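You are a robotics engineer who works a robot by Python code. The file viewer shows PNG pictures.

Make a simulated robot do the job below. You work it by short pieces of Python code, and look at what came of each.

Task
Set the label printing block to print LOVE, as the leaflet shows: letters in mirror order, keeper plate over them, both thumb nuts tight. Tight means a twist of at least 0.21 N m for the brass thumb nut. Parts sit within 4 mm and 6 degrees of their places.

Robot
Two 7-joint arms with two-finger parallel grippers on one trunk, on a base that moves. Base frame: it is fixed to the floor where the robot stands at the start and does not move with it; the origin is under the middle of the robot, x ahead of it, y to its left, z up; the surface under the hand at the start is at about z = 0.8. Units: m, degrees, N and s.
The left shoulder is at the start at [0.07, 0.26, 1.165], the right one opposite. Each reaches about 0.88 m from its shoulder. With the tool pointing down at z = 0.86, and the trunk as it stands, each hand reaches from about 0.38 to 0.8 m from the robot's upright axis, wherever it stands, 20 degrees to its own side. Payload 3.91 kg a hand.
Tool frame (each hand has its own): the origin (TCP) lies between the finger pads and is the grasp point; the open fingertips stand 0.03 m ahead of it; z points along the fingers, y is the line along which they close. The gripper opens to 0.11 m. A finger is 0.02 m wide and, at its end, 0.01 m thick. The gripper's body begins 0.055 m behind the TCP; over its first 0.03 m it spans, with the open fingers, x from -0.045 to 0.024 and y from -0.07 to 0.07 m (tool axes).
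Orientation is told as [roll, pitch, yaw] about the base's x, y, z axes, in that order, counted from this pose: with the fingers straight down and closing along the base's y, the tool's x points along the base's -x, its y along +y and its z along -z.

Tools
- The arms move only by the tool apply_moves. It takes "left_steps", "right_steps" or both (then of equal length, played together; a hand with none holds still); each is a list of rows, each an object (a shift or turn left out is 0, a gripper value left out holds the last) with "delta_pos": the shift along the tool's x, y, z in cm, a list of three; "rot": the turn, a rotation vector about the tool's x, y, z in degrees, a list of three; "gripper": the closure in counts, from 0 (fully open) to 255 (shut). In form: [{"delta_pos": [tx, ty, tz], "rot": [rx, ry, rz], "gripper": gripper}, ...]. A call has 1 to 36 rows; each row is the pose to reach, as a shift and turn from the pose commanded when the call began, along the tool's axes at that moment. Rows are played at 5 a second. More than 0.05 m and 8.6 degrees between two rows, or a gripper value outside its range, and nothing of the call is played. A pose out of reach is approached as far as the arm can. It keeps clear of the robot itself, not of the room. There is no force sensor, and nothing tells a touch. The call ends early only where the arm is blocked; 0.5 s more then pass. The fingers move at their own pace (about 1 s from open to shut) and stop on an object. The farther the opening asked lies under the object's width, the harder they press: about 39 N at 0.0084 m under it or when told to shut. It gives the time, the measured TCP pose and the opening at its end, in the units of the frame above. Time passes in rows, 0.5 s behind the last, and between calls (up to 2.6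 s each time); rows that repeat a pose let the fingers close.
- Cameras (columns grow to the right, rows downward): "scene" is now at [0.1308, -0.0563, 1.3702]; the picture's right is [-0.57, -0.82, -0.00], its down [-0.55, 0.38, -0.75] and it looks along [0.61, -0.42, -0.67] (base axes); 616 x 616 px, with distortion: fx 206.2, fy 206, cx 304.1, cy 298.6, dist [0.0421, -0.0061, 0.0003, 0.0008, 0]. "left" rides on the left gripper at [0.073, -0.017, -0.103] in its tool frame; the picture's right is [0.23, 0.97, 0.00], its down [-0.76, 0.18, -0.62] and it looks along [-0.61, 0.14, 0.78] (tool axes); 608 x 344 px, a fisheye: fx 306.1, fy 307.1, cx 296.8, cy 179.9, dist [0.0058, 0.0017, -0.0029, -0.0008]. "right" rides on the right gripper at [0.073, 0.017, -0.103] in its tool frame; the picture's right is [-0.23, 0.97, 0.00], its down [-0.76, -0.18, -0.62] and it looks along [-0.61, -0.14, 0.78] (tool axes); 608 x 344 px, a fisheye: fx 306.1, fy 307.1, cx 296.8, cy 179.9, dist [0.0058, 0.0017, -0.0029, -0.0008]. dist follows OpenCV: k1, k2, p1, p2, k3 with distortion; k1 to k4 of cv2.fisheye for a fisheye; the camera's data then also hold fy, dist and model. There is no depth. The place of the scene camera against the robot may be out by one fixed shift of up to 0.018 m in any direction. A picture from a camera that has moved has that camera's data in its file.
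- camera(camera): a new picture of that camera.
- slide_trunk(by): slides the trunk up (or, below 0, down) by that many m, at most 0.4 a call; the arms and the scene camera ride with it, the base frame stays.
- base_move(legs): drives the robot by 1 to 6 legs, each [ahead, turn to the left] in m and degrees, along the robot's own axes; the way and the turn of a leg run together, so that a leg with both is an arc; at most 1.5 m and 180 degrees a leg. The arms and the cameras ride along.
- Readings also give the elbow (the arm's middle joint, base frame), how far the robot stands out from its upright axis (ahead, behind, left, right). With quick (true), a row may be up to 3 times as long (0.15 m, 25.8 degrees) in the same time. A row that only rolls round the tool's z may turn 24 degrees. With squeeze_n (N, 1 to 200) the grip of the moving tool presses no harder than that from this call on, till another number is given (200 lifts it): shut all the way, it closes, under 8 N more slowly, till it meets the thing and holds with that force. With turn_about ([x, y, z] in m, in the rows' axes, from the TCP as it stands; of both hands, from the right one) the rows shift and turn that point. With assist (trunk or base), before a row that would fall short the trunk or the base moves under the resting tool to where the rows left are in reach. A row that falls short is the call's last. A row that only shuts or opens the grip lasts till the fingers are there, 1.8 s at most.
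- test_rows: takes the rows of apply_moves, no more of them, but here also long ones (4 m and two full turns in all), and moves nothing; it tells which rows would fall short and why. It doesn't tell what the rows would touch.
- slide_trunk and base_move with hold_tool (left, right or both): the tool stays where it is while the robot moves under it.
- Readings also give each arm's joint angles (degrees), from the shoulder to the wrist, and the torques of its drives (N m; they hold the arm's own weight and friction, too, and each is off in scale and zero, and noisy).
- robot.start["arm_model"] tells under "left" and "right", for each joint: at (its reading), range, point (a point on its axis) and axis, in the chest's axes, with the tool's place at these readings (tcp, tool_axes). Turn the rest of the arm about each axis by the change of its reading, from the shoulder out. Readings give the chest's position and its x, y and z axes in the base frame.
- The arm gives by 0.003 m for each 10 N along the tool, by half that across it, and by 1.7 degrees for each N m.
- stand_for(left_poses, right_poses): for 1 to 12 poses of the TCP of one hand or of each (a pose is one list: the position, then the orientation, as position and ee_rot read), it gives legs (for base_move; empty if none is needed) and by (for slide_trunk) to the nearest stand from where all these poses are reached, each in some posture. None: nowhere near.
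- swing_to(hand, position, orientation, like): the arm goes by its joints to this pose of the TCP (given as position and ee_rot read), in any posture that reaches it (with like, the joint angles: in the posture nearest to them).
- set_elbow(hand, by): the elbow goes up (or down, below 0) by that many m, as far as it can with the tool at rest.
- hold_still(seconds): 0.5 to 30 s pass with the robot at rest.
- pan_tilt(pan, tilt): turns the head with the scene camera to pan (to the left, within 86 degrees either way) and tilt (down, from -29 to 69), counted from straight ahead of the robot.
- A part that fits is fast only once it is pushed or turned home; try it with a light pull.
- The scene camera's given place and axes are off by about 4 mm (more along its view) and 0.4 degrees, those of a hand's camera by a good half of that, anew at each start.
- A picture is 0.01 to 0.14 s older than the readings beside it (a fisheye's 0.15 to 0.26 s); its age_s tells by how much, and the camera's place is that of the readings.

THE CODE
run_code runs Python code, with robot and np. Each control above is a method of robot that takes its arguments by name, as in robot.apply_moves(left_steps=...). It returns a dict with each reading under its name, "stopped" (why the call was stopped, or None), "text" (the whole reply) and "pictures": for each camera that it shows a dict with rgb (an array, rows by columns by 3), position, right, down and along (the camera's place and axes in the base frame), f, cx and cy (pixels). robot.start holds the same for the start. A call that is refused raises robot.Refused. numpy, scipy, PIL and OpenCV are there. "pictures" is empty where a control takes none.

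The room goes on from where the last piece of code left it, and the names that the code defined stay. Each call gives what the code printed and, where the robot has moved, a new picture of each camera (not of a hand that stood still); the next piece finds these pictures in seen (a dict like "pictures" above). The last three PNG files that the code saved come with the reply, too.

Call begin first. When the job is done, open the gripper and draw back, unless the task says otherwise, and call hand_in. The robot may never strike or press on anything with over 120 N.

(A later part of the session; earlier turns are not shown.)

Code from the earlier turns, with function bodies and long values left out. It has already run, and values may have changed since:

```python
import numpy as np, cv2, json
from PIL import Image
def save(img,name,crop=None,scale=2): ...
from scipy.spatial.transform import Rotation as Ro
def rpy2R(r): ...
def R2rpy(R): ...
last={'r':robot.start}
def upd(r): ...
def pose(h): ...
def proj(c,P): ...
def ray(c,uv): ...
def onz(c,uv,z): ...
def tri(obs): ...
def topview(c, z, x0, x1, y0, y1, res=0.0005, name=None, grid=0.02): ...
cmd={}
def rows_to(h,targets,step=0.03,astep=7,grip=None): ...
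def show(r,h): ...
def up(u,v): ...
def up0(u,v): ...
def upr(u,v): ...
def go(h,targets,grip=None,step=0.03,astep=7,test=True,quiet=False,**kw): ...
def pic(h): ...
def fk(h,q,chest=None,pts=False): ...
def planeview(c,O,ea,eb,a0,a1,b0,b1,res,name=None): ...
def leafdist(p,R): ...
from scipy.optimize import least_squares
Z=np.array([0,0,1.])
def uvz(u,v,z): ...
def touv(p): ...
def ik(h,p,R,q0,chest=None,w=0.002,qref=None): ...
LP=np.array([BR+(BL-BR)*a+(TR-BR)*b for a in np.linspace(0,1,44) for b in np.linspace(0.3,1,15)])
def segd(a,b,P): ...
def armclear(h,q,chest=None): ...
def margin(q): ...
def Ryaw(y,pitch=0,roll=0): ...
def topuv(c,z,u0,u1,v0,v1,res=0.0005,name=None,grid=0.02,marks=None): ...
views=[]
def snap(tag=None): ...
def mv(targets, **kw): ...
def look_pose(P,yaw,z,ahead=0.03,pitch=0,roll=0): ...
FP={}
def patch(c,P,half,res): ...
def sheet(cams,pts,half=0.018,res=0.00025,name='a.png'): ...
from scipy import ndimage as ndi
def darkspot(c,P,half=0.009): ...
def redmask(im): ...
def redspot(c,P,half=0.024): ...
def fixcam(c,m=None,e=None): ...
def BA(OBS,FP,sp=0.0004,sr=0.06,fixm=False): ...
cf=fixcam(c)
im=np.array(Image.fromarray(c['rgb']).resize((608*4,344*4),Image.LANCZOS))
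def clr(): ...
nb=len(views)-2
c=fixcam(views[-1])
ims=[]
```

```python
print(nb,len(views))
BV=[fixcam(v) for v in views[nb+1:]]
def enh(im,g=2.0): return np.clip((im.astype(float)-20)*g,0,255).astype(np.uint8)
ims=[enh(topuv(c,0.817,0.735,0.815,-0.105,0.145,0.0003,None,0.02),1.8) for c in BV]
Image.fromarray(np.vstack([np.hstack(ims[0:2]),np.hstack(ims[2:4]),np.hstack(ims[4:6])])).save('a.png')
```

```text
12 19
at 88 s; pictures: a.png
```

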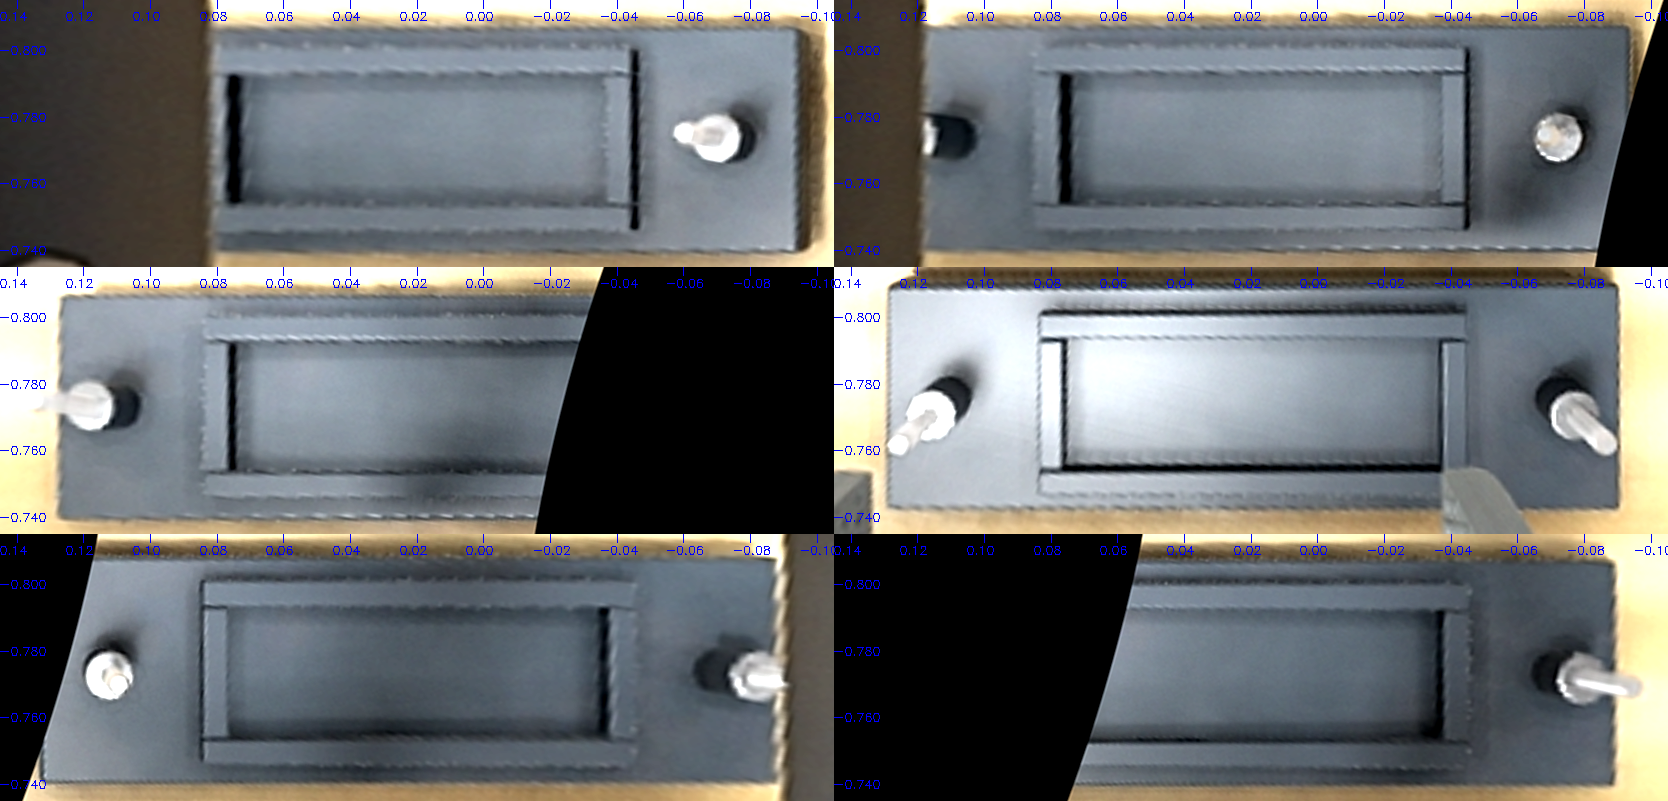

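```python
def T(lst):
    o=[(BV[i],proj(BV[i],uvz(0.815-r*0.0003,0.145-q*0.0003,0.817))[0]) for i,q,r in lst]
    P,e=tri(o);return touv(P).round(4),np.abs(e).max()
print('R tip',T([(0,683,133),(3,771,174),(5,798,152)]))
print('R collar',T([(0,716,137),(1,724,137),(3,739,144),(5,748,143)]))
print('L tip',T([(2,45,135),(3,64,177),(4,116,148)]))
print('L collar',T([(2,90,138),(3,98,147),(4,108,142)]))
print('corners',T([(2,61,29),(3,55,22)]),T([(2,59,250),(3,56,239)]),T([(0,795,30),(3,783,20),(5,778,27)]),T([(0,795,249),(3,785,239),(5,780,249)]))
TV=[fixcam(v) for v in views[:12]]
sel={'L':[0,5,6,7],'O':[3,4,5,6],'V':[0,3,7,8],'E':[0,3,4,8]}
rows=[]
for k,ids in sel.items():
    row=[]
    for i in ids:
        im=np.ascontiguousarray(patch(TV[i],FP[k]-[0,0,0.001],0.036,0.0002)[0]);n=im.shape[0]//2
        cv2.drawMarker(im,(n,n),(0,255,0),cv2.MARKER_CROSS,10,1);im[0]=0;im[:,0]=0;row.append(im)
    rows.append(np.hstack(row))
Image.fromarray(np.vstack(rows)).save('a.png')
```

```text
R tip (array([ 0.7737, -0.0731,  0.843 ]), np.float64(1.4))
R collar (array([ 0.7737, -0.0735,  0.8244]), np.float64(1.4))
L tip (array([0.7733, 0.1133, 0.8401]), np.float64(1.0))
L collar (array([0.7733, 0.1132, 0.8229]), np.float64(0.3))
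corners (array([0.8073, 0.1309, 0.812 ]), np.float64(0.2)) (array([0.7395, 0.1318, 0.8108]), np.float64(0.4)) (array([ 0.8073, -0.0921,  0.8123]), np.float64(0.8)) (array([ 0.74  , -0.0924,  0.8128]), np.float64(1.1))
at 88 s; pictures: a.png
```

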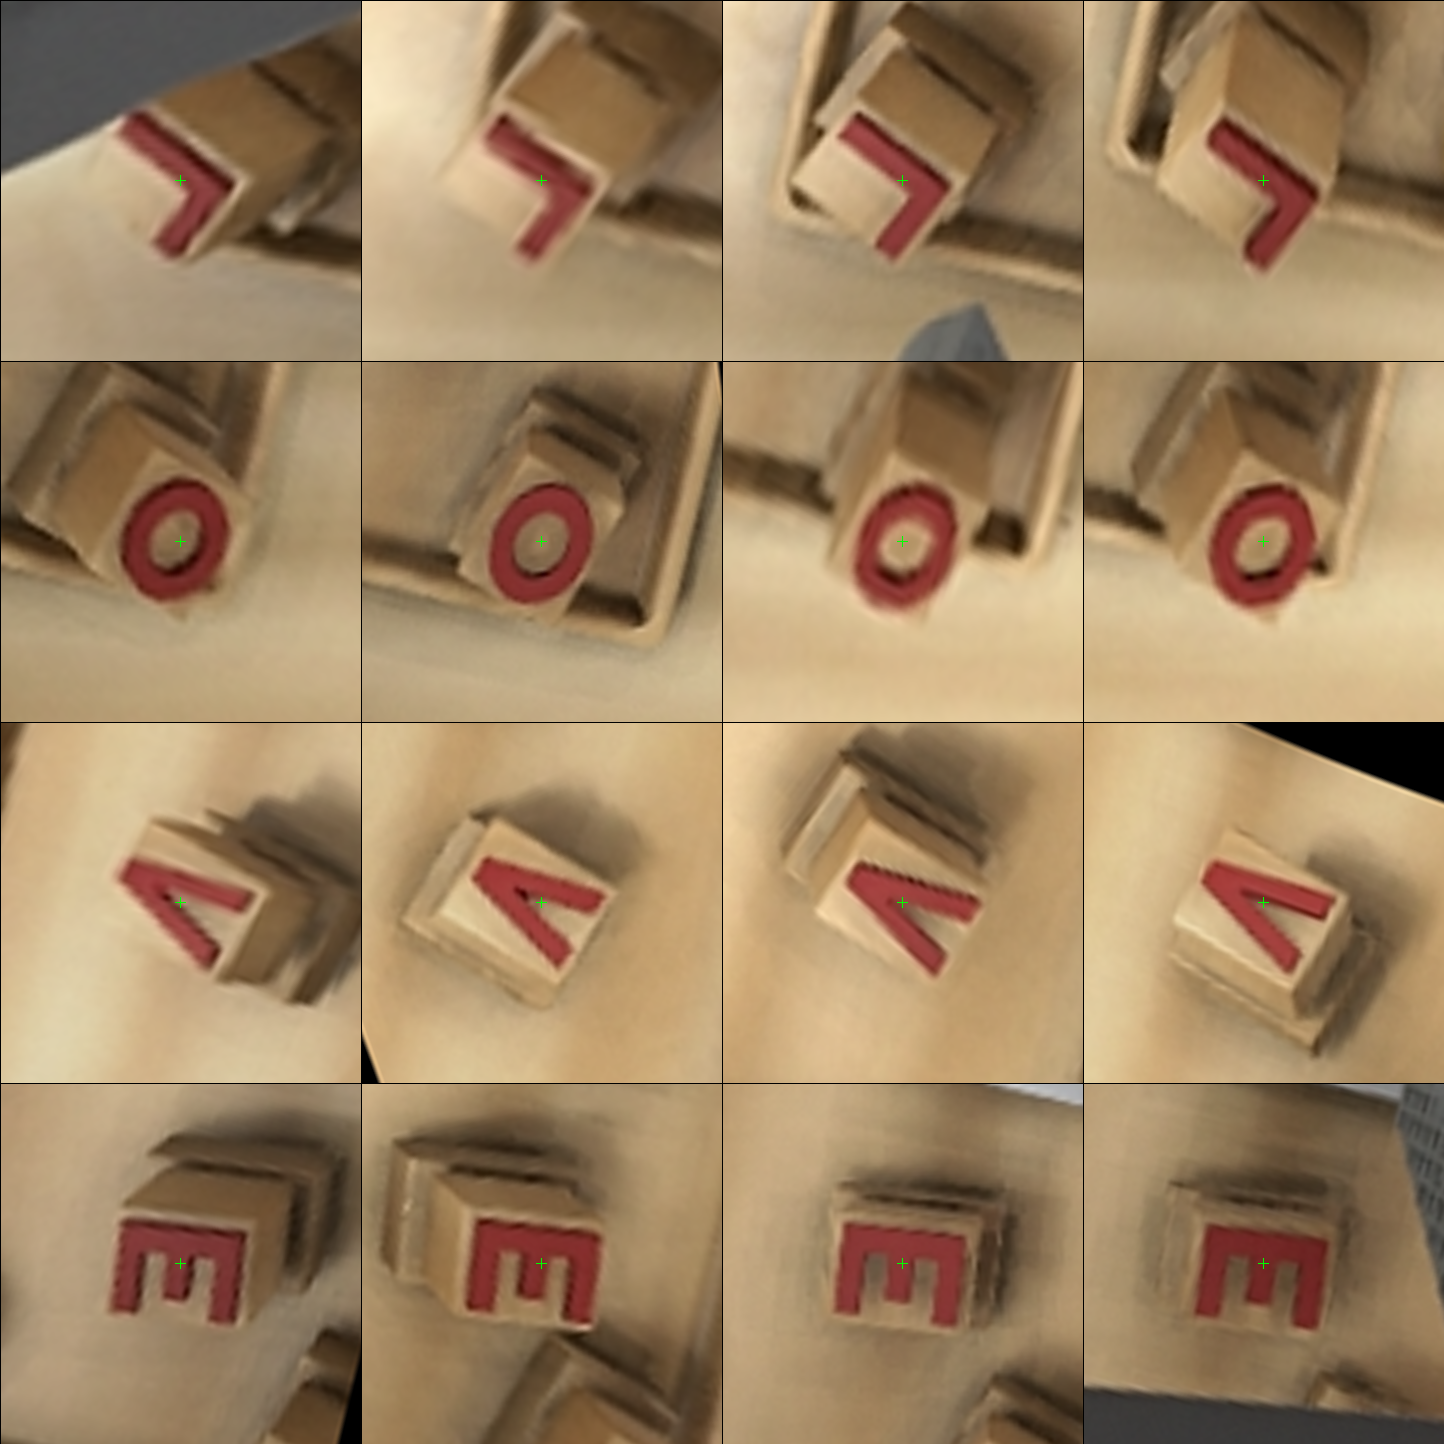

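```python
def gcount(gap): return int(round(255*(1-gap/0.11)))
def Rz(a): return Ro.from_euler('z',a,degrees=True).as_matrix()
def box_edges(C,ang,a,b,z0,z1):
    # C: uv centre, ang: glyph-up from +u (deg), a: length along up, b: width
    e1=np.array([np.cos(np.radians(ang)),np.sin(np.radians(ang))]);e2=np.array([-e1[1],e1[0]])
    cs=[np.array(C[:2])+sa*a/2*e1+sb*b/2*e2 for sa,sb in[(1,1),(1,-1),(-1,-1),(-1,1)]]
    E=[]
    for i in range(4):
        p,q=cs[i],cs[(i+1)%4]
        E+=[(uvz(*p,z1),uvz(*q,z1)),(uvz(*p,z0),uvz(*q,z0)),(uvz(*p,z0),uvz(*p,z1))]
    return E
def zoom(c,P,half=0.035,n=700,edges=None,pts=None,gain=1.0):
    # pinhole re-projection centred on P, with world z up in the picture
    d=P-c['position'];L=np.linalg.norm(d);d/=L
    rt=np.cross(d,Z);
    if np.linalg.norm(rt)<0.1: rt=-c['right']-d*(d@-c['right'])
    rt/=np.linalg.norm(rt);dn=np.cross(d,rt)
    a=(np.arange(n)-n/2+0.5)*2*half/n;A,B=np.meshgrid(a,a)
    Q=P+A.reshape(-1,1)*rt+B.reshape(-1,1)*dn
    uv=proj(c,Q).astype(np.float32)
    im=cv2.remap(c['rgb'],uv[:,0].reshape(A.shape),uv[:,1].reshape(A.shape),cv2.INTER_CUBIC)
    im=np.ascontiguousarray(np.clip(im*float(gain),0,255).astype(np.uint8))
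    def pp(X):
        w=X-c['position'];w=w*L/(w@d);return (int(round(((w@rt)/(2*half)*n+n/2-0.5)*16)),int(round(((w@dn)/(2*half)*n+n/2-0.5)*16)))
    for p,q in edges or []: cv2.line(im,pp(p),pp(q),(0,255,0),1,cv2.LINE_AA,4)
    for p in pts if pts is not None else []: cv2.circle(im,pp(p),40,(0,255,255),-1,cv2.LINE_AA,4)
    return im
def letter_edges(C,ang,zb=0.806): return box_edges(C,ang,0.029,0.0235,zb+0.011,zb+0.035)+box_edges(C,ang,0.036,0.027,zb,zb+0.011)
r=mv([(uvz(0.78,-0.2,0.95),Ryaw(255.4))])
r=mv([(uvz(0.65,-0.28,0.95),Ryaw(150)),(uvz(0.580,-0.315,0.905),Ryaw(133))],grip=gcount(0.075))
c=fixcam(snap('L'))
LC={'L':(0.5622,-0.2975,57.5),'O':(0.5231,-0.4436,-32),'V':(0.7062,-0.3752,-124.4),'E':(0.5752,-0.4238,85)}
C=LC['L']
Image.fromarray(np.hstack([zoom(c,uvz(C[0],C[1],0.825)),zoom(c,uvz(C[0],C[1],0.825),edges=letter_edges(C,C[2]))])).save('a.png')
```

```text
right t 89.8 pos [0.7025, -0.3901, 0.9511] rot [-0.2, 0.0, -104.6] gap 0.11 stopped None
   q [4.1, 133.5, -70.0, 113.3, -19.7, 21.9, -110.6] tau [1.71, 19.23, 1.91, -3.47, -0.17, -0.07, 0.09]
right t 94.3 pos [0.4838, -0.4515, 0.9042] rot [-0.3, 0.1, 133.3] gap 0.0752 stopped None
   q [31.5, 141.3, -113.6, 135.1, -15.1, -1.5, -13.7] tau [-7.88, 13.56, 1.19, -0.57, -0.14, 0.02, 0.08]
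at 95 s; pictures: scene, right, a.png
```

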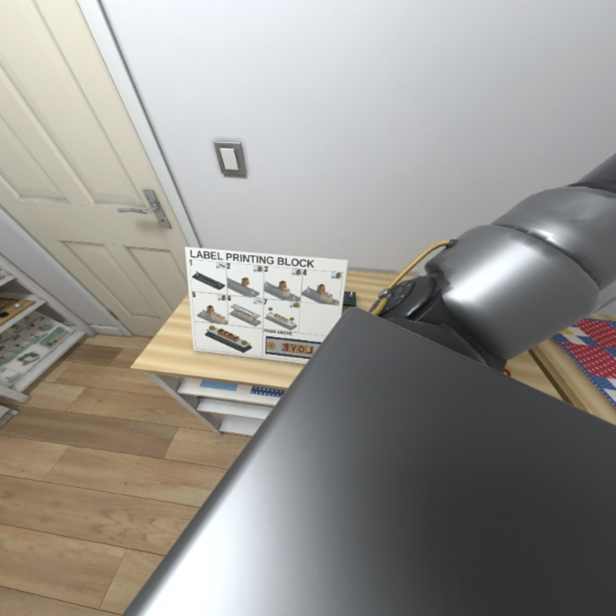

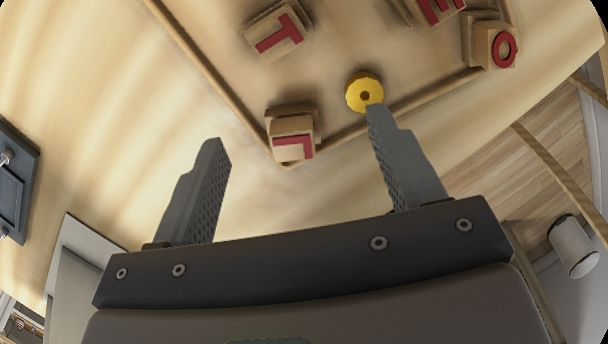

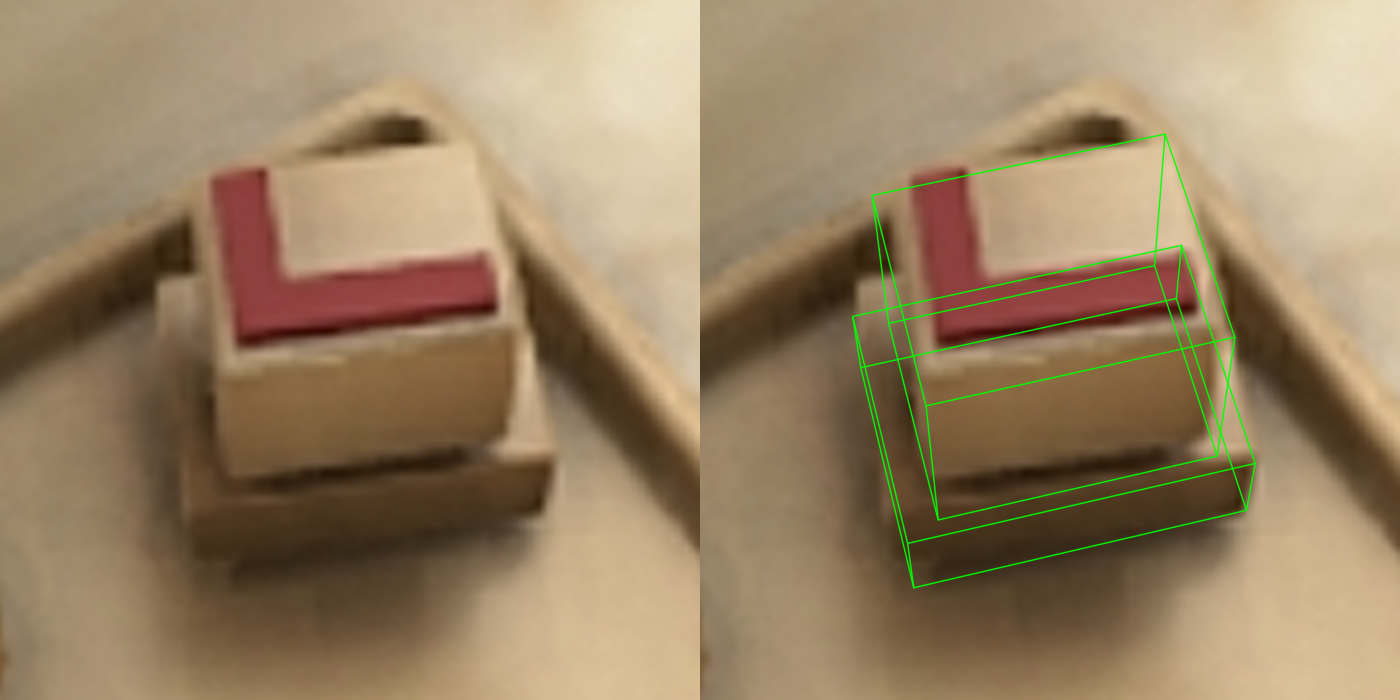

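```python
def unzoom(c,P,xy,half=0.035,n=700):
    d=P-c['position'];L=np.linalg.norm(d);d/=L
    rt=np.cross(d,Z)
    if np.linalg.norm(rt)<0.1: rt=-c['right']-d*(d@-c['right'])
    rt/=np.linalg.norm(rt);dn=np.cross(d,rt)
    xy=np.atleast_2d(np.array(xy,float));a=(xy-n/2+0.5)*2*half/n
    return proj(c,P+a[:,:1]*rt+a[:,1:]*dn)
Pz=uvz(C[0],C[1],0.825)
# (sa,sb,level,xy): sa +1 = glyph up; sb +1 = glyph left
pk=[(-1,-1,'ht',(218,372)),(1,-1,'ht',(515,325)),(1,1,'ht',(470,143)),(-1,1,'ht',(187,180)),(-1,-1,'hb',(228,488)),(1,-1,'hb',(505,445)),(-1,-1,'ft',(187,512)),(1,-1,'ft',(557,458)),(-1,1,'ft',(158,281)),(-1,-1,'fb',(195,562)),(1,-1,'fb',(546,510))]
def f(x):
    u,v,ang,a,b,A,B,zb,zf,zt=x
    e1=np.array([np.cos(np.radians(ang)),np.sin(np.radians(ang))]);e2=np.array([-e1[1],e1[0]]);r=[]
    for sa,sb,l,xy in pk:
        aa,bb=(a,b) if l[0]=='h' else (A,B);z=dict(ht=zt,hb=zf,ft=zf,fb=zb)[l]
        r.append(proj(c,uvz(*(np.array([u,v])+sa*aa/2*e1+sb*bb/2*e2),z))[0]-unzoom(c,Pz,xy)[0])
    return np.r_[np.concatenate(r),(zt-0.841)/0.0005]
s=least_squares(f,[*C,0.029,0.0235,0.036,0.027,0.806,0.817,0.841],x_scale=[1e-3,1e-3,1]+[1e-3]*7);print(s.x.round(4),np.abs(s.fun).max())
def glyphbox(c,P,ang0,half=0.024):
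    im,Q=patch(c,P,half,0.0001);m=redmask(im);lab,n=ndi.label(m)
    k=1+np.argmax(ndi.sum(m,lab,range(1,n+1)));m=lab==k
    pts=touv(Q[m])[:,:2];best=None
    for a in np.arange(ang0-14,ang0+14,0.2):
        e1=np.array([np.cos(np.radians(a)),np.sin(np.radians(a))]);e2=np.array([-e1[1],e1[0]])
        s1=np.percentile(pts@e1,[0.5,99.5]);s2=np.percentile(pts@e2,[0.5,99.5]);ar=np.ptp(s1)*np.ptp(s2)
        if best is None or ar<best[0]: best=(ar,a,s1.mean()*e1+s2.mean()*e2,np.ptp(s1),np.ptp(s2))
    return np.r_[best[2],best[1],best[3],best[4]]
for k,ids in {'L':[4,5,6,7,19],'E':[0,1,3,4,5,6,8],'V':[0,1,2,3,7,8],'O':[3,4,5,6,19]}.items():
    for i in ids: print(k,i,glyphbox(fixcam(views[i]),uvz(*LC[k][:2],0.8425),LC[k][2]).round(4))
```

```text
[ 5.61300e-01 -2.96500e-01  5.26626e+01  2.78000e-02  2.15000e-02
  3.72000e-02  2.71000e-02  8.06800e-01  8.18400e-01  8.41000e-01] 0.7817412506527148
L 4 [ 5.638e-01 -2.955e-01  5.190e+01  2.400e-02  1.810e-02]
L 5 [ 5.641e-01 -2.963e-01  5.130e+01  2.230e-02  1.760e-02]
L 6 [ 5.645e-01 -2.954e-01  4.910e+01  2.360e-02  1.750e-02]
L 7 [ 5.627e-01 -2.963e-01  5.050e+01  2.390e-02  1.680e-02]
L 19 [ 5.616e-01 -2.964e-01  4.990e+01  2.380e-02  1.760e-02]
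E 0 [ 5.753e-01 -4.240e-01  8.340e+01  2.410e-02  1.770e-02]
E 1 [ 5.751e-01 -4.234e-01  8.360e+01  2.440e-02  1.740e-02]
E 3 [ 5.750e-01 -4.218e-01  8.280e+01  2.450e-02  1.680e-02]
E 4 [ 5.744e-01 -4.235e-01  8.340e+01  2.410e-02  1.750e-02]
E 5 [ 5.746e-01 -4.242e-01  8.200e+01  2.360e-02  1.790e-02]
E 6 [ 5.745e-01 -4.231e-01  8.180e+01  2.430e-02  1.770e-02]
E 8 [ 5.739e-01 -4.234e-01  8.340e+01  2.430e-02  1.760e-02]
V 0 [ 7.072e-01 -3.744e-01 -1.216e+02  2.330e-02  1.510e-02]
V 1 [ 7.078e-01 -3.734e-01 -1.210e+02  2.280e-02  1.530e-02]
V 2 [ 7.059e-01 -3.742e-01 -1.166e+02  2.320e-02  1.550e-02]
V 3 [ 7.074e-01 -3.723e-01 -1.228e+02  2.340e-02  1.530e-02]
V 7 [ 7.066e-01 -3.750e-01 -1.232e+02  2.390e-02  1.550e-02]
V 8 [ 7.063e-01 -3.738e-01 -1.218e+02  2.380e-02  1.580e-02]
O 3 [ 5.243e-01 -4.417e-01 -2.320e+01  2.190e-02  1.840e-02]
O 4 [  0.5232  -0.4435 -18.4      0.0237   0.0184]
O 5 [ 5.232e-01 -4.443e-01 -1.820e+01  2.250e-02  1.790e-02]
O 6 [ 5.229e-01 -4.431e-01 -4.500e+01  2.230e-02  1.860e-02]
O 19 [ 5.208e-01 -4.447e-01 -4.500e+01  2.290e-02  1.870e-02]
at 95 s; pictures: none, as the robot has not moved
```

```python
np.set_printoptions(suppress=True,linewidth=150)
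def letter_edges(C,ang,zb=0.807): return box_edges(C,ang,0.028,0.022,zb+0.0112,zb+0.034)+box_edges(C,ang,0.037,0.027,zb,zb+0.0112)
def err(p,R):
    pm,Rm=pose('right');return touv(pm-p)*1e3,np.degrees(touv(Ro.from_matrix(Rm@R.T).as_rotvec()))
def settle(p,R,grip=None,n=2,tol=0.35,atol=0.18,step=0.03,via=None,**kw):
    r=mv((via or [])+[(p,R)],grip=grip,step=step,quiet=True,**kw)
    if r is None: raise RuntimeError('out of reach')
    for i in range(n):
        e,a=err(p,R)
        if r['stopped'] or (np.abs(e).max()<tol and np.abs(a).max()<atol): break
        r=mv([(p,R)],quiet=True,test=False)
    e,a=err(p,R);print('at',touv(pose('right')[0]).round(4),'err mm',e.round(2),'deg',a.round(2),'gap',r['right_finger_gap'],'stopped',r['stopped'],'q',r['right_joint angles'],'tau',r['right_joint torques'])
    return r
def showletter(c,C,zb=0.807,name='a.png',extra=None,half=0.035,gain=1.0):
    P=uvz(C[0],C[1],zb+0.018)
    Image.fromarray(np.hstack([zoom(c,P,half,gain=gain),zoom(c,P,half,edges=letter_edges(C,C[2],zb)+(extra or []),gain=gain)])).save(name)
C=LC['L']=(0.5615,-0.2965,51.5)
r=settle(uvz(C[0],C[1],0.882),Ryaw(75.4+C[2]),grip=gcount(0.05))
c=fixcam(snap('L'));print(glyphbox(c,uvz(C[0],C[1],0.8425),C[2]).round(4))
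showletter(c,C)
```

```text
at [ 0.5627 -0.2972  0.882 ] err mm [ 1.17 -0.66  0.  ] deg [-0.19  0.41  0.1 ] gap 0.05 stopped None q [33.5, 137.6, -116.4, 138.9, -14.6, -9.1, -6.4] tau [-7.41, 12.53, 1.12, 0.14, -0.12, 0.02, 0.08]
[ 0.5644 -0.2966 51.1     0.0237  0.0179]
at 97 s; pictures: scene, right, a.png
```

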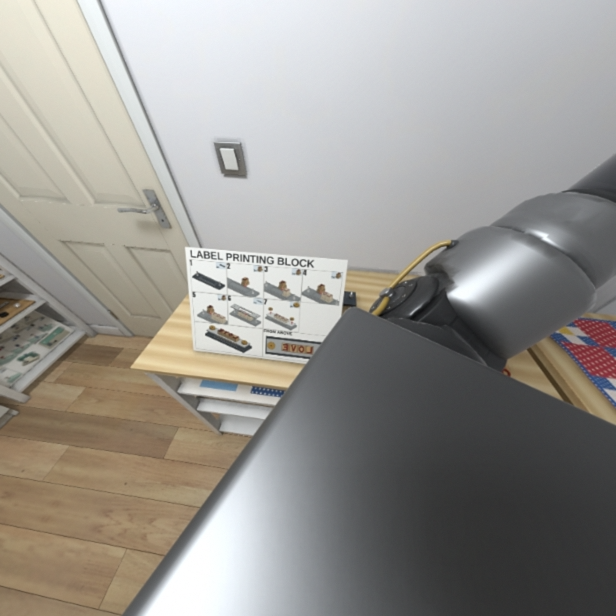

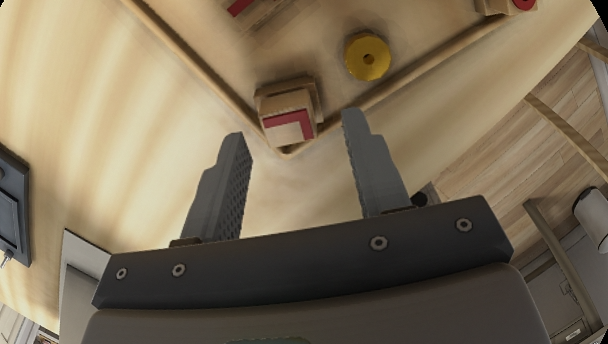

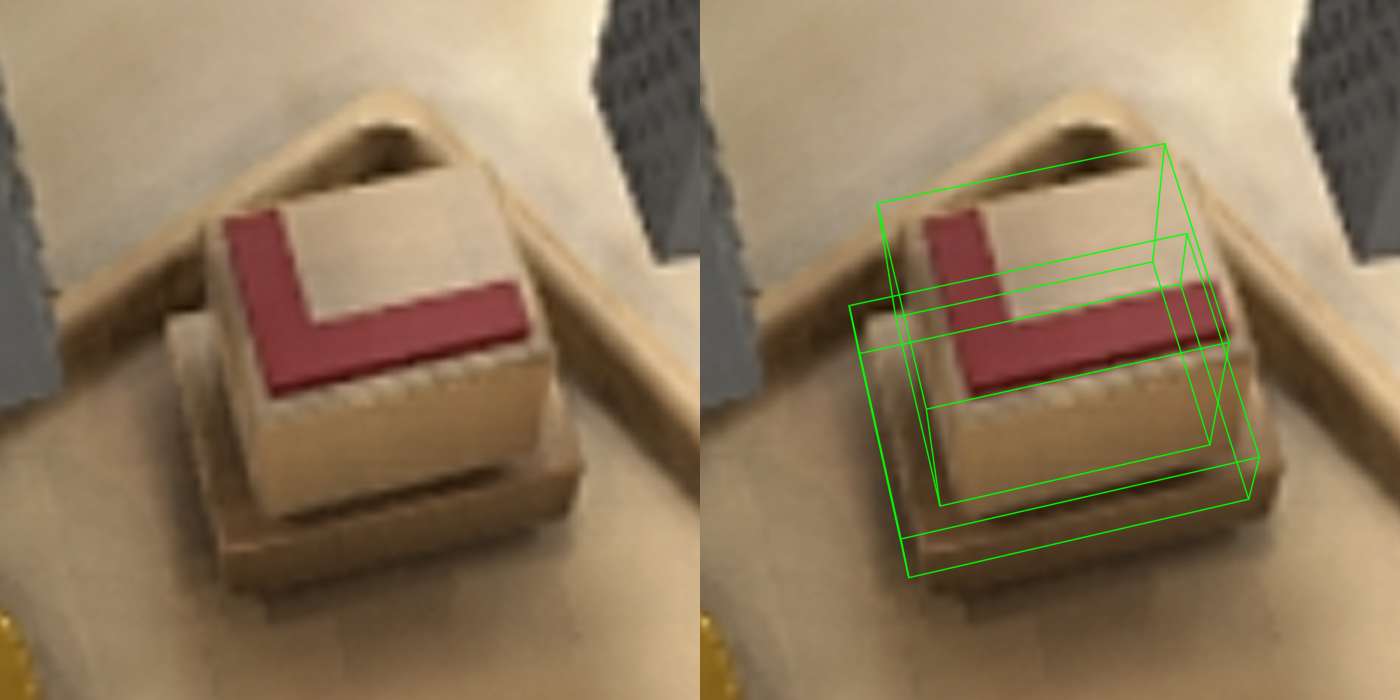

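```python
def rel(d=(0,0,0),rot=(0,0,0),grip=None,n=1,hold=0,**kw):
    # shift (table axes u,v,z in m) and turn (table axes, deg) from the commanded pose
    p,R=pose('right');dw=uvz(*d);rw=uvz(*rot)
    rows=[]
    for i in range(1,n+1):
        row={'delta_pos':list(map(float,R.T@dw*100*i/n)),'rot':list(map(float,R.T@rw*i/n))}
        if grip is not None: row['gripper']=grip
        rows.append(row)
    rows+=[rows[-1]]*hold
    r=upd(robot.apply_moves(right_steps=rows,**kw))
    if r['stopped']: print('STOPPED',r['stopped'])
    return r
def probe(lbl):
    c=fixcam(snap('t'));g=glyphbox(c,uvz(C[0],C[1],0.8425),C[2]);views.pop()
    print(lbl,'tcp',(touv(c['tcp'])*1e3).round(1),'rpy',R2rpy(c['R']).round(2),'glyph',(g[:2]*1e3).round(1),g[2].round(1),'q',c['q'],'tau',last['r']['right_joint torques'],'chest',last['r']['chest position'])
probe('same');probe('same')
for d in[(-.002,0,0),(-.002,0,0),(-.004,0,0),(.002,0,0),(.002,0,0),(.004,0,0),(0,.004,0),(0,-.004,0),(0,0,.01),(0,0,-.01)]:
    rel(d);probe(str(d))
```

```text
same tcp [ 562.7 -296.9  881.8] rpy [  0.4  -0.2 127. ] glyph [ 564.3 -296.5] 52.1 q [  33.5  137.5 -116.4  138.9  -14.6   -9.1   -6.4] tau [-7.3, 13.03, 1.05, 0.6, -0.05, -0.05, 0.03] chest [0.0881, -0.0509, 1.1653]
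same tcp [ 562.7 -296.9  881.9] rpy [  0.4  -0.2 127. ] glyph [ 564.2 -296.5] 52.5 q [  33.5  137.6 -116.4  138.9  -14.6   -9.1   -6.4] tau [-7.37, 13.01, 0.99, 0.46, -0.09, -0.05, 0.01] chest [0.0882, -0.0509, 1.1653]
(-0.002, 0, 0) tcp [ 560.8 -297.9  882. ] rpy [  0.4  -0.2 126.9] glyph [ 562.4 -295.3] 51.7 q [  33.7  137.7 -116.8  139.1  -14.5   -9.3   -6.7] tau [-7.39, 12.79, 0.99, 0.56, -0.1, -0.02, 0.01] chest [0.0882, -0.0509, 1.1653]
(-0.002, 0, 0) tcp [ 558.  -297.2  881.9] rpy [  0.4  -0.2 127. ] glyph [ 563.9 -295.1] 51.3 q [  33.8  137.7 -117.1  139.4  -14.5   -9.7   -6.8] tau [-7.62, 13.12, 1.05, 0.61, -0.08, -0.02, 0.02] chest [0.0882, -0.0509, 1.1653]
(-0.004, 0, 0) tcp [ 553.6 -297.1  881.7] rpy [  0.4  -0.2 126.9] glyph [ 564.  -295.7] 49.1 q [  34.1  138.1 -117.7  139.9  -14.3  -10.    -7.3] tau [-7.85, 12.36, 0.81, 0.41, -0.05, -0.06, 0.07] chest [0.088, -0.0509, 1.1653]
(0.002, 0, 0) tcp [ 555.1 -296.3  882.3] rpy [  0.4  -0.2 127. ] glyph [ 563.8 -295.3] 50.1 q [  33.9  138.  -117.4  139.7  -14.4   -9.8   -7.1] tau [-7.04, 13.31, 0.94, 0.67, -0.05, -0.01, 0.03] chest [0.0882, -0.0509, 1.1653]
(0.002, 0, 0) tcp [ 556.7 -297.7  882.7] rpy [  0.4  -0.2 127. ] glyph [ 563.5 -295.3] 50.3 q [  33.8  137.9 -117.2  139.3  -14.4   -9.5   -7. ] tau [-7.15, 13.02, 0.95, 0.7, -0.05, -0.06, 0.03] chest [0.0881, -0.0509, 1.1653]
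(0.004, 0, 0) tcp [ 562.  -296.8  882.9] rpy [  0.4  -0.2 126.9] glyph [ 563.1 -295.5] 51.3 q [  33.3  137.7 -116.3  138.9  -14.6   -8.9   -6.4] tau [-6.63, 12.54, 0.81, 0.02, -0.02, -0.06, -0.01] chest [0.0882, -0.0509, 1.1653]
(0, 0.004, 0) tcp [ 562.8 -292.9  882.1] rpy [  0.4  -0.2 127. ] glyph [ 563.6 -295.4] 51.5 q [  33.1  137.3 -115.7  139.5  -14.7   -9.5   -5.7] tau [-7.07, 12.98, 0.8, 0.36, -0.08, -0.06, 0.04] chest [0.0882, -0.0509, 1.1653]
(0, -0.004, 0) tcp [ 560.8 -296.8  882.7] rpy [  0.4  -0.2 126.9] glyph [ 562.9 -295.4] 51.5 q [  33.4  137.6 -116.5  139.   -14.5   -9.1   -6.4] tau [-7.4, 12.96, 1.05, 0.64, -0.09, -0.08, 0.06] chest [0.0881, -0.0509, 1.1653]
(0, 0, 0.01) tcp [ 561.7 -296.8  892.5] rpy [  0.4  -0.2 127. ] glyph [ 562.8 -294.9] 49.5 q [  32.2  139.2 -115.2  139.6  -14.7   -7.8   -6.4] tau [-6.92, 12.75, 0.97, 0.12, -0.04, -0.07, 0.04] chest [0.088, -0.0507, 1.1653]
(0, 0, -0.01) tcp [ 561.  -297.2  881.5] rpy [  0.4  -0.2 127. ] glyph [ 563.9 -294.8] 51.5 q [  33.4  137.5 -116.6  139.   -14.4   -9.2   -6.5] tau [-7.32, 13.35, 0.95, 0.38, -0.08, -0.03, 0.03] chest [0.0882, -0.051, 1.1653]
at 109 s; pictures: scene
```

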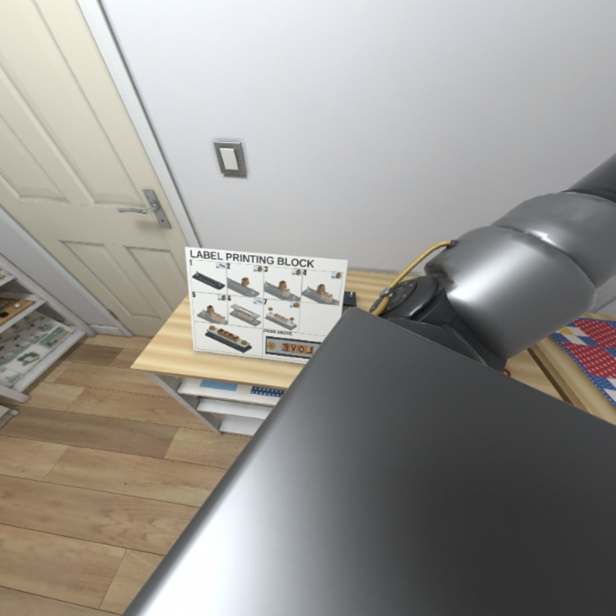

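```python
EST=[pose('right')[0].copy(),Ro.from_rotvec(uvz(*np.radians([0.1,-0.2,0]))).as_matrix()@pose('right')[1]]
def M(targets,grip=None,K=0.3,step=0.03,astep=7,hold=0,test=True,quiet=False,**kw):
    cmd['right']=(EST[0],EST[1])
    rows=rows_to('right',targets,step,astep,grip);rows+=[rows[-1]]*hold
    assert len(rows)<=36,len(rows)
    if test:
        t=robot.test_rows(right_steps=rows)['text']
        if 'would fall short' in t: raise RuntimeError(t)
    r=upd(robot.apply_moves(right_steps=rows,**kw))
    p,R=np.array(targets[-1][0],float),targets[-1][1];pm,Rm=pose('right')
    e,a=err(p,R)
    if r['stopped'] or 'out of reach' in r['text']:
        print('!!',r['text']);EST[0],EST[1]=pm,Rm
    else:
        EST[0]=p+K*(pm-p);EST[1]=Ro.from_rotvec(K*0.6*Ro.from_matrix(Rm@R.T).as_rotvec()).as_matrix()@R
    cmd['right']=(EST[0],EST[1])
    if not quiet: print('at',touv(pm).round(4),'e',e.round(1),'a',a.round(2),'gap',r['right_finger_gap'],'q',np.array(r['right_joint angles']).round(0),'tau',r['right_joint torques'])
    return r
C=LC['L']=(0.5635,-0.2955,51.2);RL=Ryaw(75.4+C[2])
M([(uvz(C[0],C[1],0.876),RL)])
M([(uvz(C[0],C[1],0.864),RL)],step=0.006)
M([(uvz(C[0],C[1],0.854),RL)],step=0.005)
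c=fixcam(snap('L'));print(glyphbox(c,uvz(C[0],C[1],0.8425),C[2]).round(4))
showletter(c,C)
```

```text
at [ 0.564  -0.2963  0.8766] e [ 0.5 -0.8  0.6] a [-0.11  0.34 -0.3 ] gap 0.05 q [  34.  136. -117.  139.  -14.  -10.   -6.] tau [-7.36, 13.42, 1.1, 0.44, -0.08, 0.03, 0.08]
at [ 0.5636 -0.2948  0.8633] e [ 0.1  0.7 -0.7] a [-0.11  0.34 -0.2 ] gap 0.05 q [  35.  134. -118.  138.  -14.  -11.   -6.] tau [-6.95, 12.93, 0.77, 0.74, -0.02, -0.14, 0.03]
at [ 0.5642 -0.2963  0.8553] e [ 0.7 -0.8  1.3] a [-0.11  0.34 -0.3 ] gap 0.05 q [  36.  133. -120.  137.  -14.  -12.   -6.] tau [-7.15, 13.32, 0.99, 0.83, -0.01, -0.1, 0.0]
[ 0.5647 -0.2963 50.8     0.0239  0.0181]
at 112 s; pictures: scene, right, a.png
```

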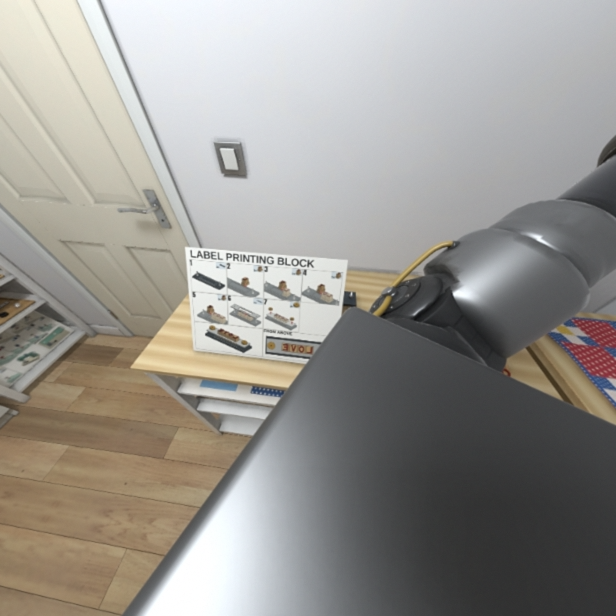

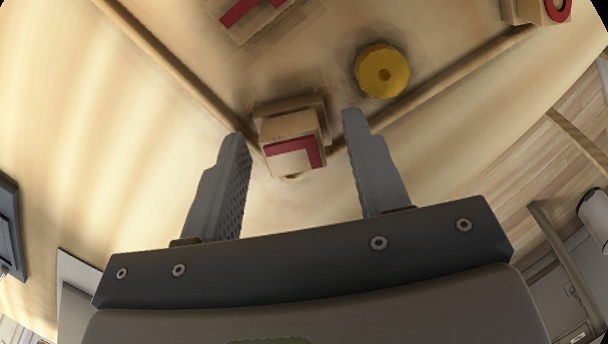

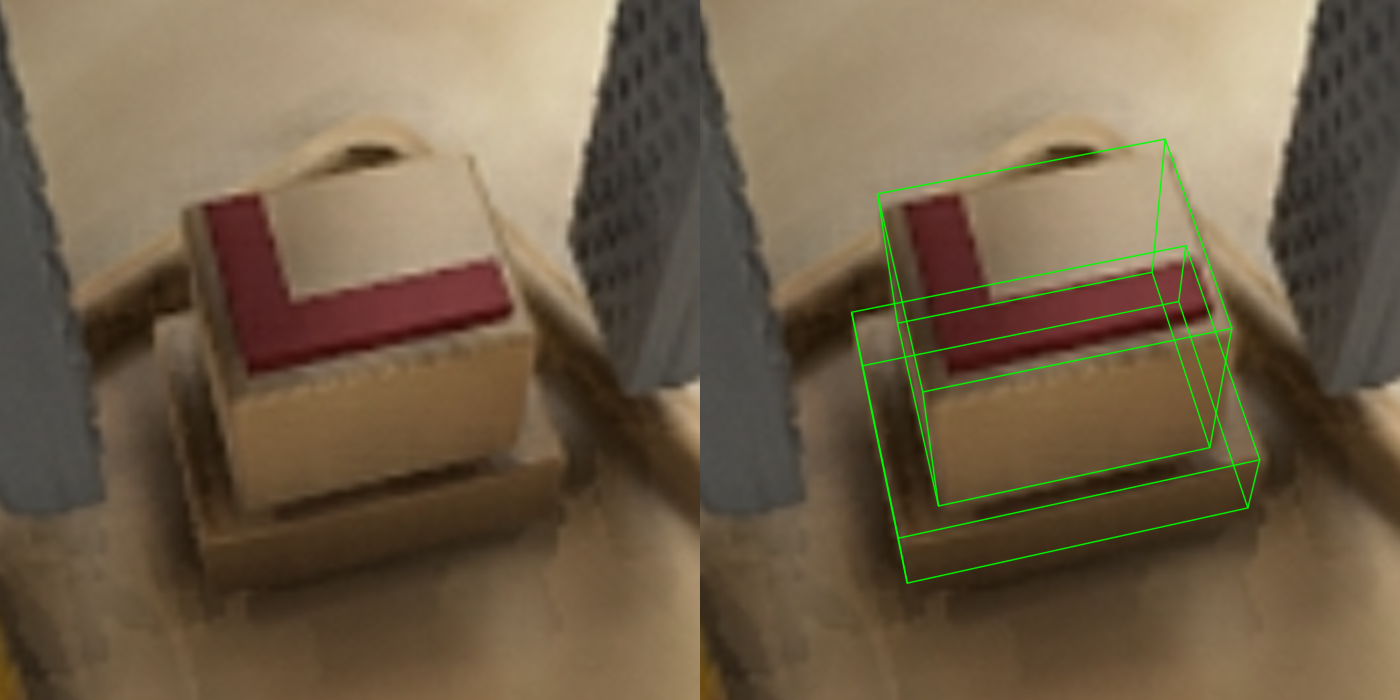

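```python
Tp=np.array([v['R'].T@(fixcam(v)['position']-v['tcp']) for v in views]);print(Tp.mean(0),Tp.std(0))
TA=Ro.from_matrix([v['R'].T@np.stack([fixcam(v)[k] for k in('right','down','along')],1) for v in views]);CA=TA.mean().as_matrix();CP=Tp.mean(0)
print(np.degrees((TA*TA.mean().inv()).as_rotvec()).std(0))
def toolcam(c,p,R):
    d=dict(c);A=R@CA;d.update(position=p+R@CP,right=A[:,0],down=A[:,1],along=A[:,2]);return d
def G(g,n=None,rows=1):
    kw={} if n is None else dict(squeeze_n=n)
    r=upd(robot.apply_moves(right_steps=[{'gripper':g}]*rows,**kw));print('gap',r['right_finger_gap'],r['stopped'],touv(pose('right')[0]).round(4),r['right_joint torques']);return r
G(255,15,3)
c0=snap('L')
def inhand(c,ztcp=0.854,ang=0):
    # the glyph's place in a frame in which the tool stands at u=v=0 with yaw 75.4
    cc=toolcam(c,uvz(0,0,ztcp),Ryaw(75.4));return cc,glyphbox(cc,uvz(0,0,0.8425),ang)
cc,g=inhand(c0);print('in hand',(g*[1e3,1e3,1,1e3,1e3]).round(2))
M([(uvz(C[0],C[1],0.875),RL)],step=0.007)
M([(uvz(C[0],C[1],0.92),RL)])
c1=snap('L');cc,g=inhand(c1);print('in hand',(g*[1e3,1e3,1,1e3,1e3]).round(2))
showletter(cc,(0,g[1],0))
```

```text
[ 0.0782176   0.01952153 -0.10673699] [0.00090808 0.00109852 0.00079539]
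[0.07791396 0.06629114 0.0723605 ]
gap 0.0285 None [ 0.5637 -0.2961  0.8553] [-7.16, 12.94, 0.82, 0.8, -0.05, -0.11, 0.04]
in hand [-0.73  0.1  -0.8  23.69 18.31]
at [ 0.5636 -0.297   0.8764] e [ 0.1 -1.5  1.4] a [-0.19 -0.23  0.2 ] gap 0.0285 q [  34.  136. -117.  139.  -14.  -10.   -6.] tau [-6.79, 12.59, 0.66, 0.43, 0.03, -0.06, -0.01]
at [ 0.5655 -0.2952  0.9206] e [2.  0.3 0.6] a [-0.19 -0.23  0.2 ] gap 0.0285 q [  25.  143. -112.  141.  -11.   -4.   -6.] tau [-6.06, 14.01, 0.46, 0.01, 0.02, -0.01, 0.0]
in hand [-0.52  0.05 -1.   23.85 18.15]
at 117 s; pictures: scene, right, a.png
```

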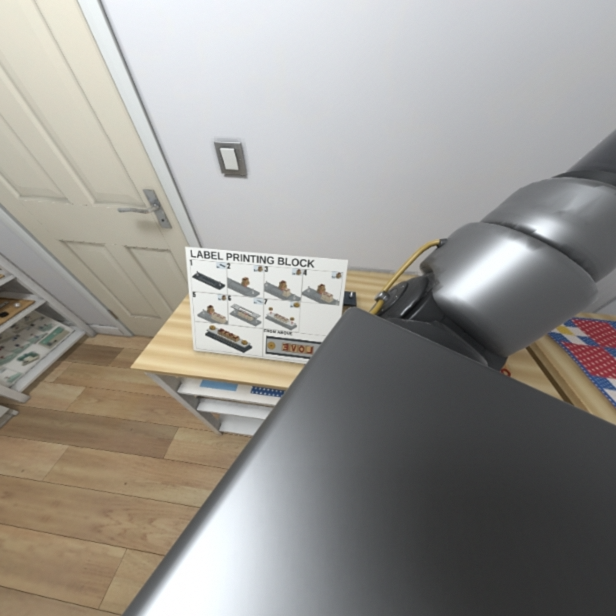

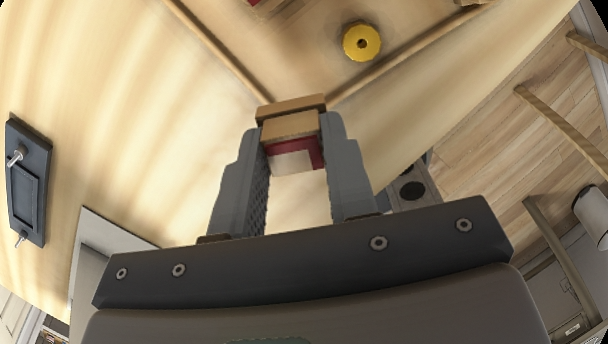

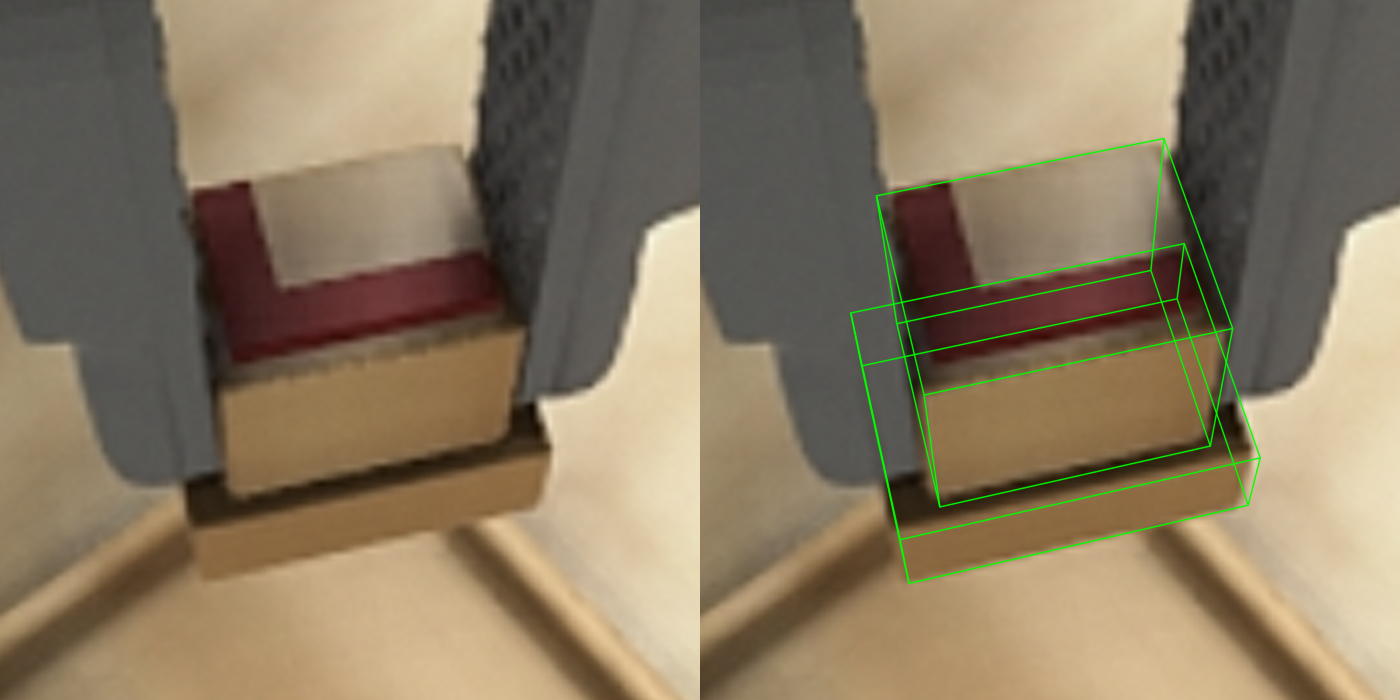

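```python
CP=CP+np.array([0,-0.0005,0])
PU,PV=0.7736,0.0197
def pocket_edges(pu=None,pv=None,z=0.817):
    pu=PU if pu is None else pu;pv=PV if pv is None else pv
    return [e for i,e in enumerate(box_edges((pu,pv),0,0.0393,0.1146,z,z)+box_edges((pu,pv),0,0.0545,0.1275,z,z)) if i%3==0]
R1=Ryaw(75.4)
M([(uvz(0.70,-0.22,0.94),Ryaw(95)),(uvz(PU,-0.14,0.93),R1)]);clr()
M([(uvz(PU,-0.0223,0.92),R1)]);clr()
M([(uvz(PU,-0.0223,0.89),R1)],step=0.015)
M([(uvz(PU,-0.0223,0.872),R1)],step=0.01);clr()
def showblock(c,Pc,edges,name='a.png',half=0.05,gain=1.5):
    Image.fromarray(np.hstack([zoom(c,Pc,half,800,gain=gain),zoom(c,Pc,half,800,edges=edges,gain=gain)])).save(name)
c=snap('L');cc=toolcam(c,*EST)
showblock(cc,uvz(PU,-0.025,0.82),pocket_edges()+box_edges((PU,-0.0223),0,0.037,0.027,0.825,0.836))
```

```text
at [ 0.7726 -0.1383  0.9313] e [-1.   1.7  1.3] a [0.2 0.1 0.2] gap 0.0285 q [ -1. 130. -58. 117. -24.  17.  77.] tau [4.5, 19.01, 2.32, -2.6, 0.0, -0.11, -0.02]
   leaflet clearance of axes: upper 0.284 fore 0.197 wrist 0.175 hand 0.166 cam 0.222 elbow [ 0.642 -0.209  1.389] j5 [ 0.751 -0.135  1.195]
at [ 0.7728 -0.0215  0.9186] e [-0.8  0.8 -1.4] a [0.  0.  0.1] gap 0.0285 q [-17. 128. -30. 116. -32.  15.  92.] tau [9.22, 16.66, 3.05, -2.3, 0.02, -0.1, 0.01]
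   leaflet clearance of axes: upper 0.260 fore 0.154 wrist 0.126 hand 0.118 cam 0.132 elbow [ 0.677 -0.147  1.369] j5 [ 0.753 -0.024  1.185]
at [ 0.7733 -0.0225  0.8895] e [-0.3 -0.2 -0.5] a [-0.   0.1  0.2] gap 0.0285 q [-22. 125. -28. 115. -30.  12.  91.] tau [9.18, 16.98, 3.1, -2.35, -0.11, 0.01, 0.02]
at [ 0.7743 -0.0219  0.8707] e [ 0.7  0.4 -1.3] a [0.1 0.1 0.2] gap 0.0285 q [-25. 123. -27. 114. -30.  10.  91.] tau [9.73, 17.37, 2.88, -1.67, -0.06, -0.09, 0.05]
   leaflet clearance of axes: upper 0.238 fore 0.129 wrist 0.117 hand 0.120 cam 0.152 elbow [ 0.7   -0.141  1.332] j5 [ 0.761 -0.023  1.139]
at 123 s; pictures: scene, right, a.png
```

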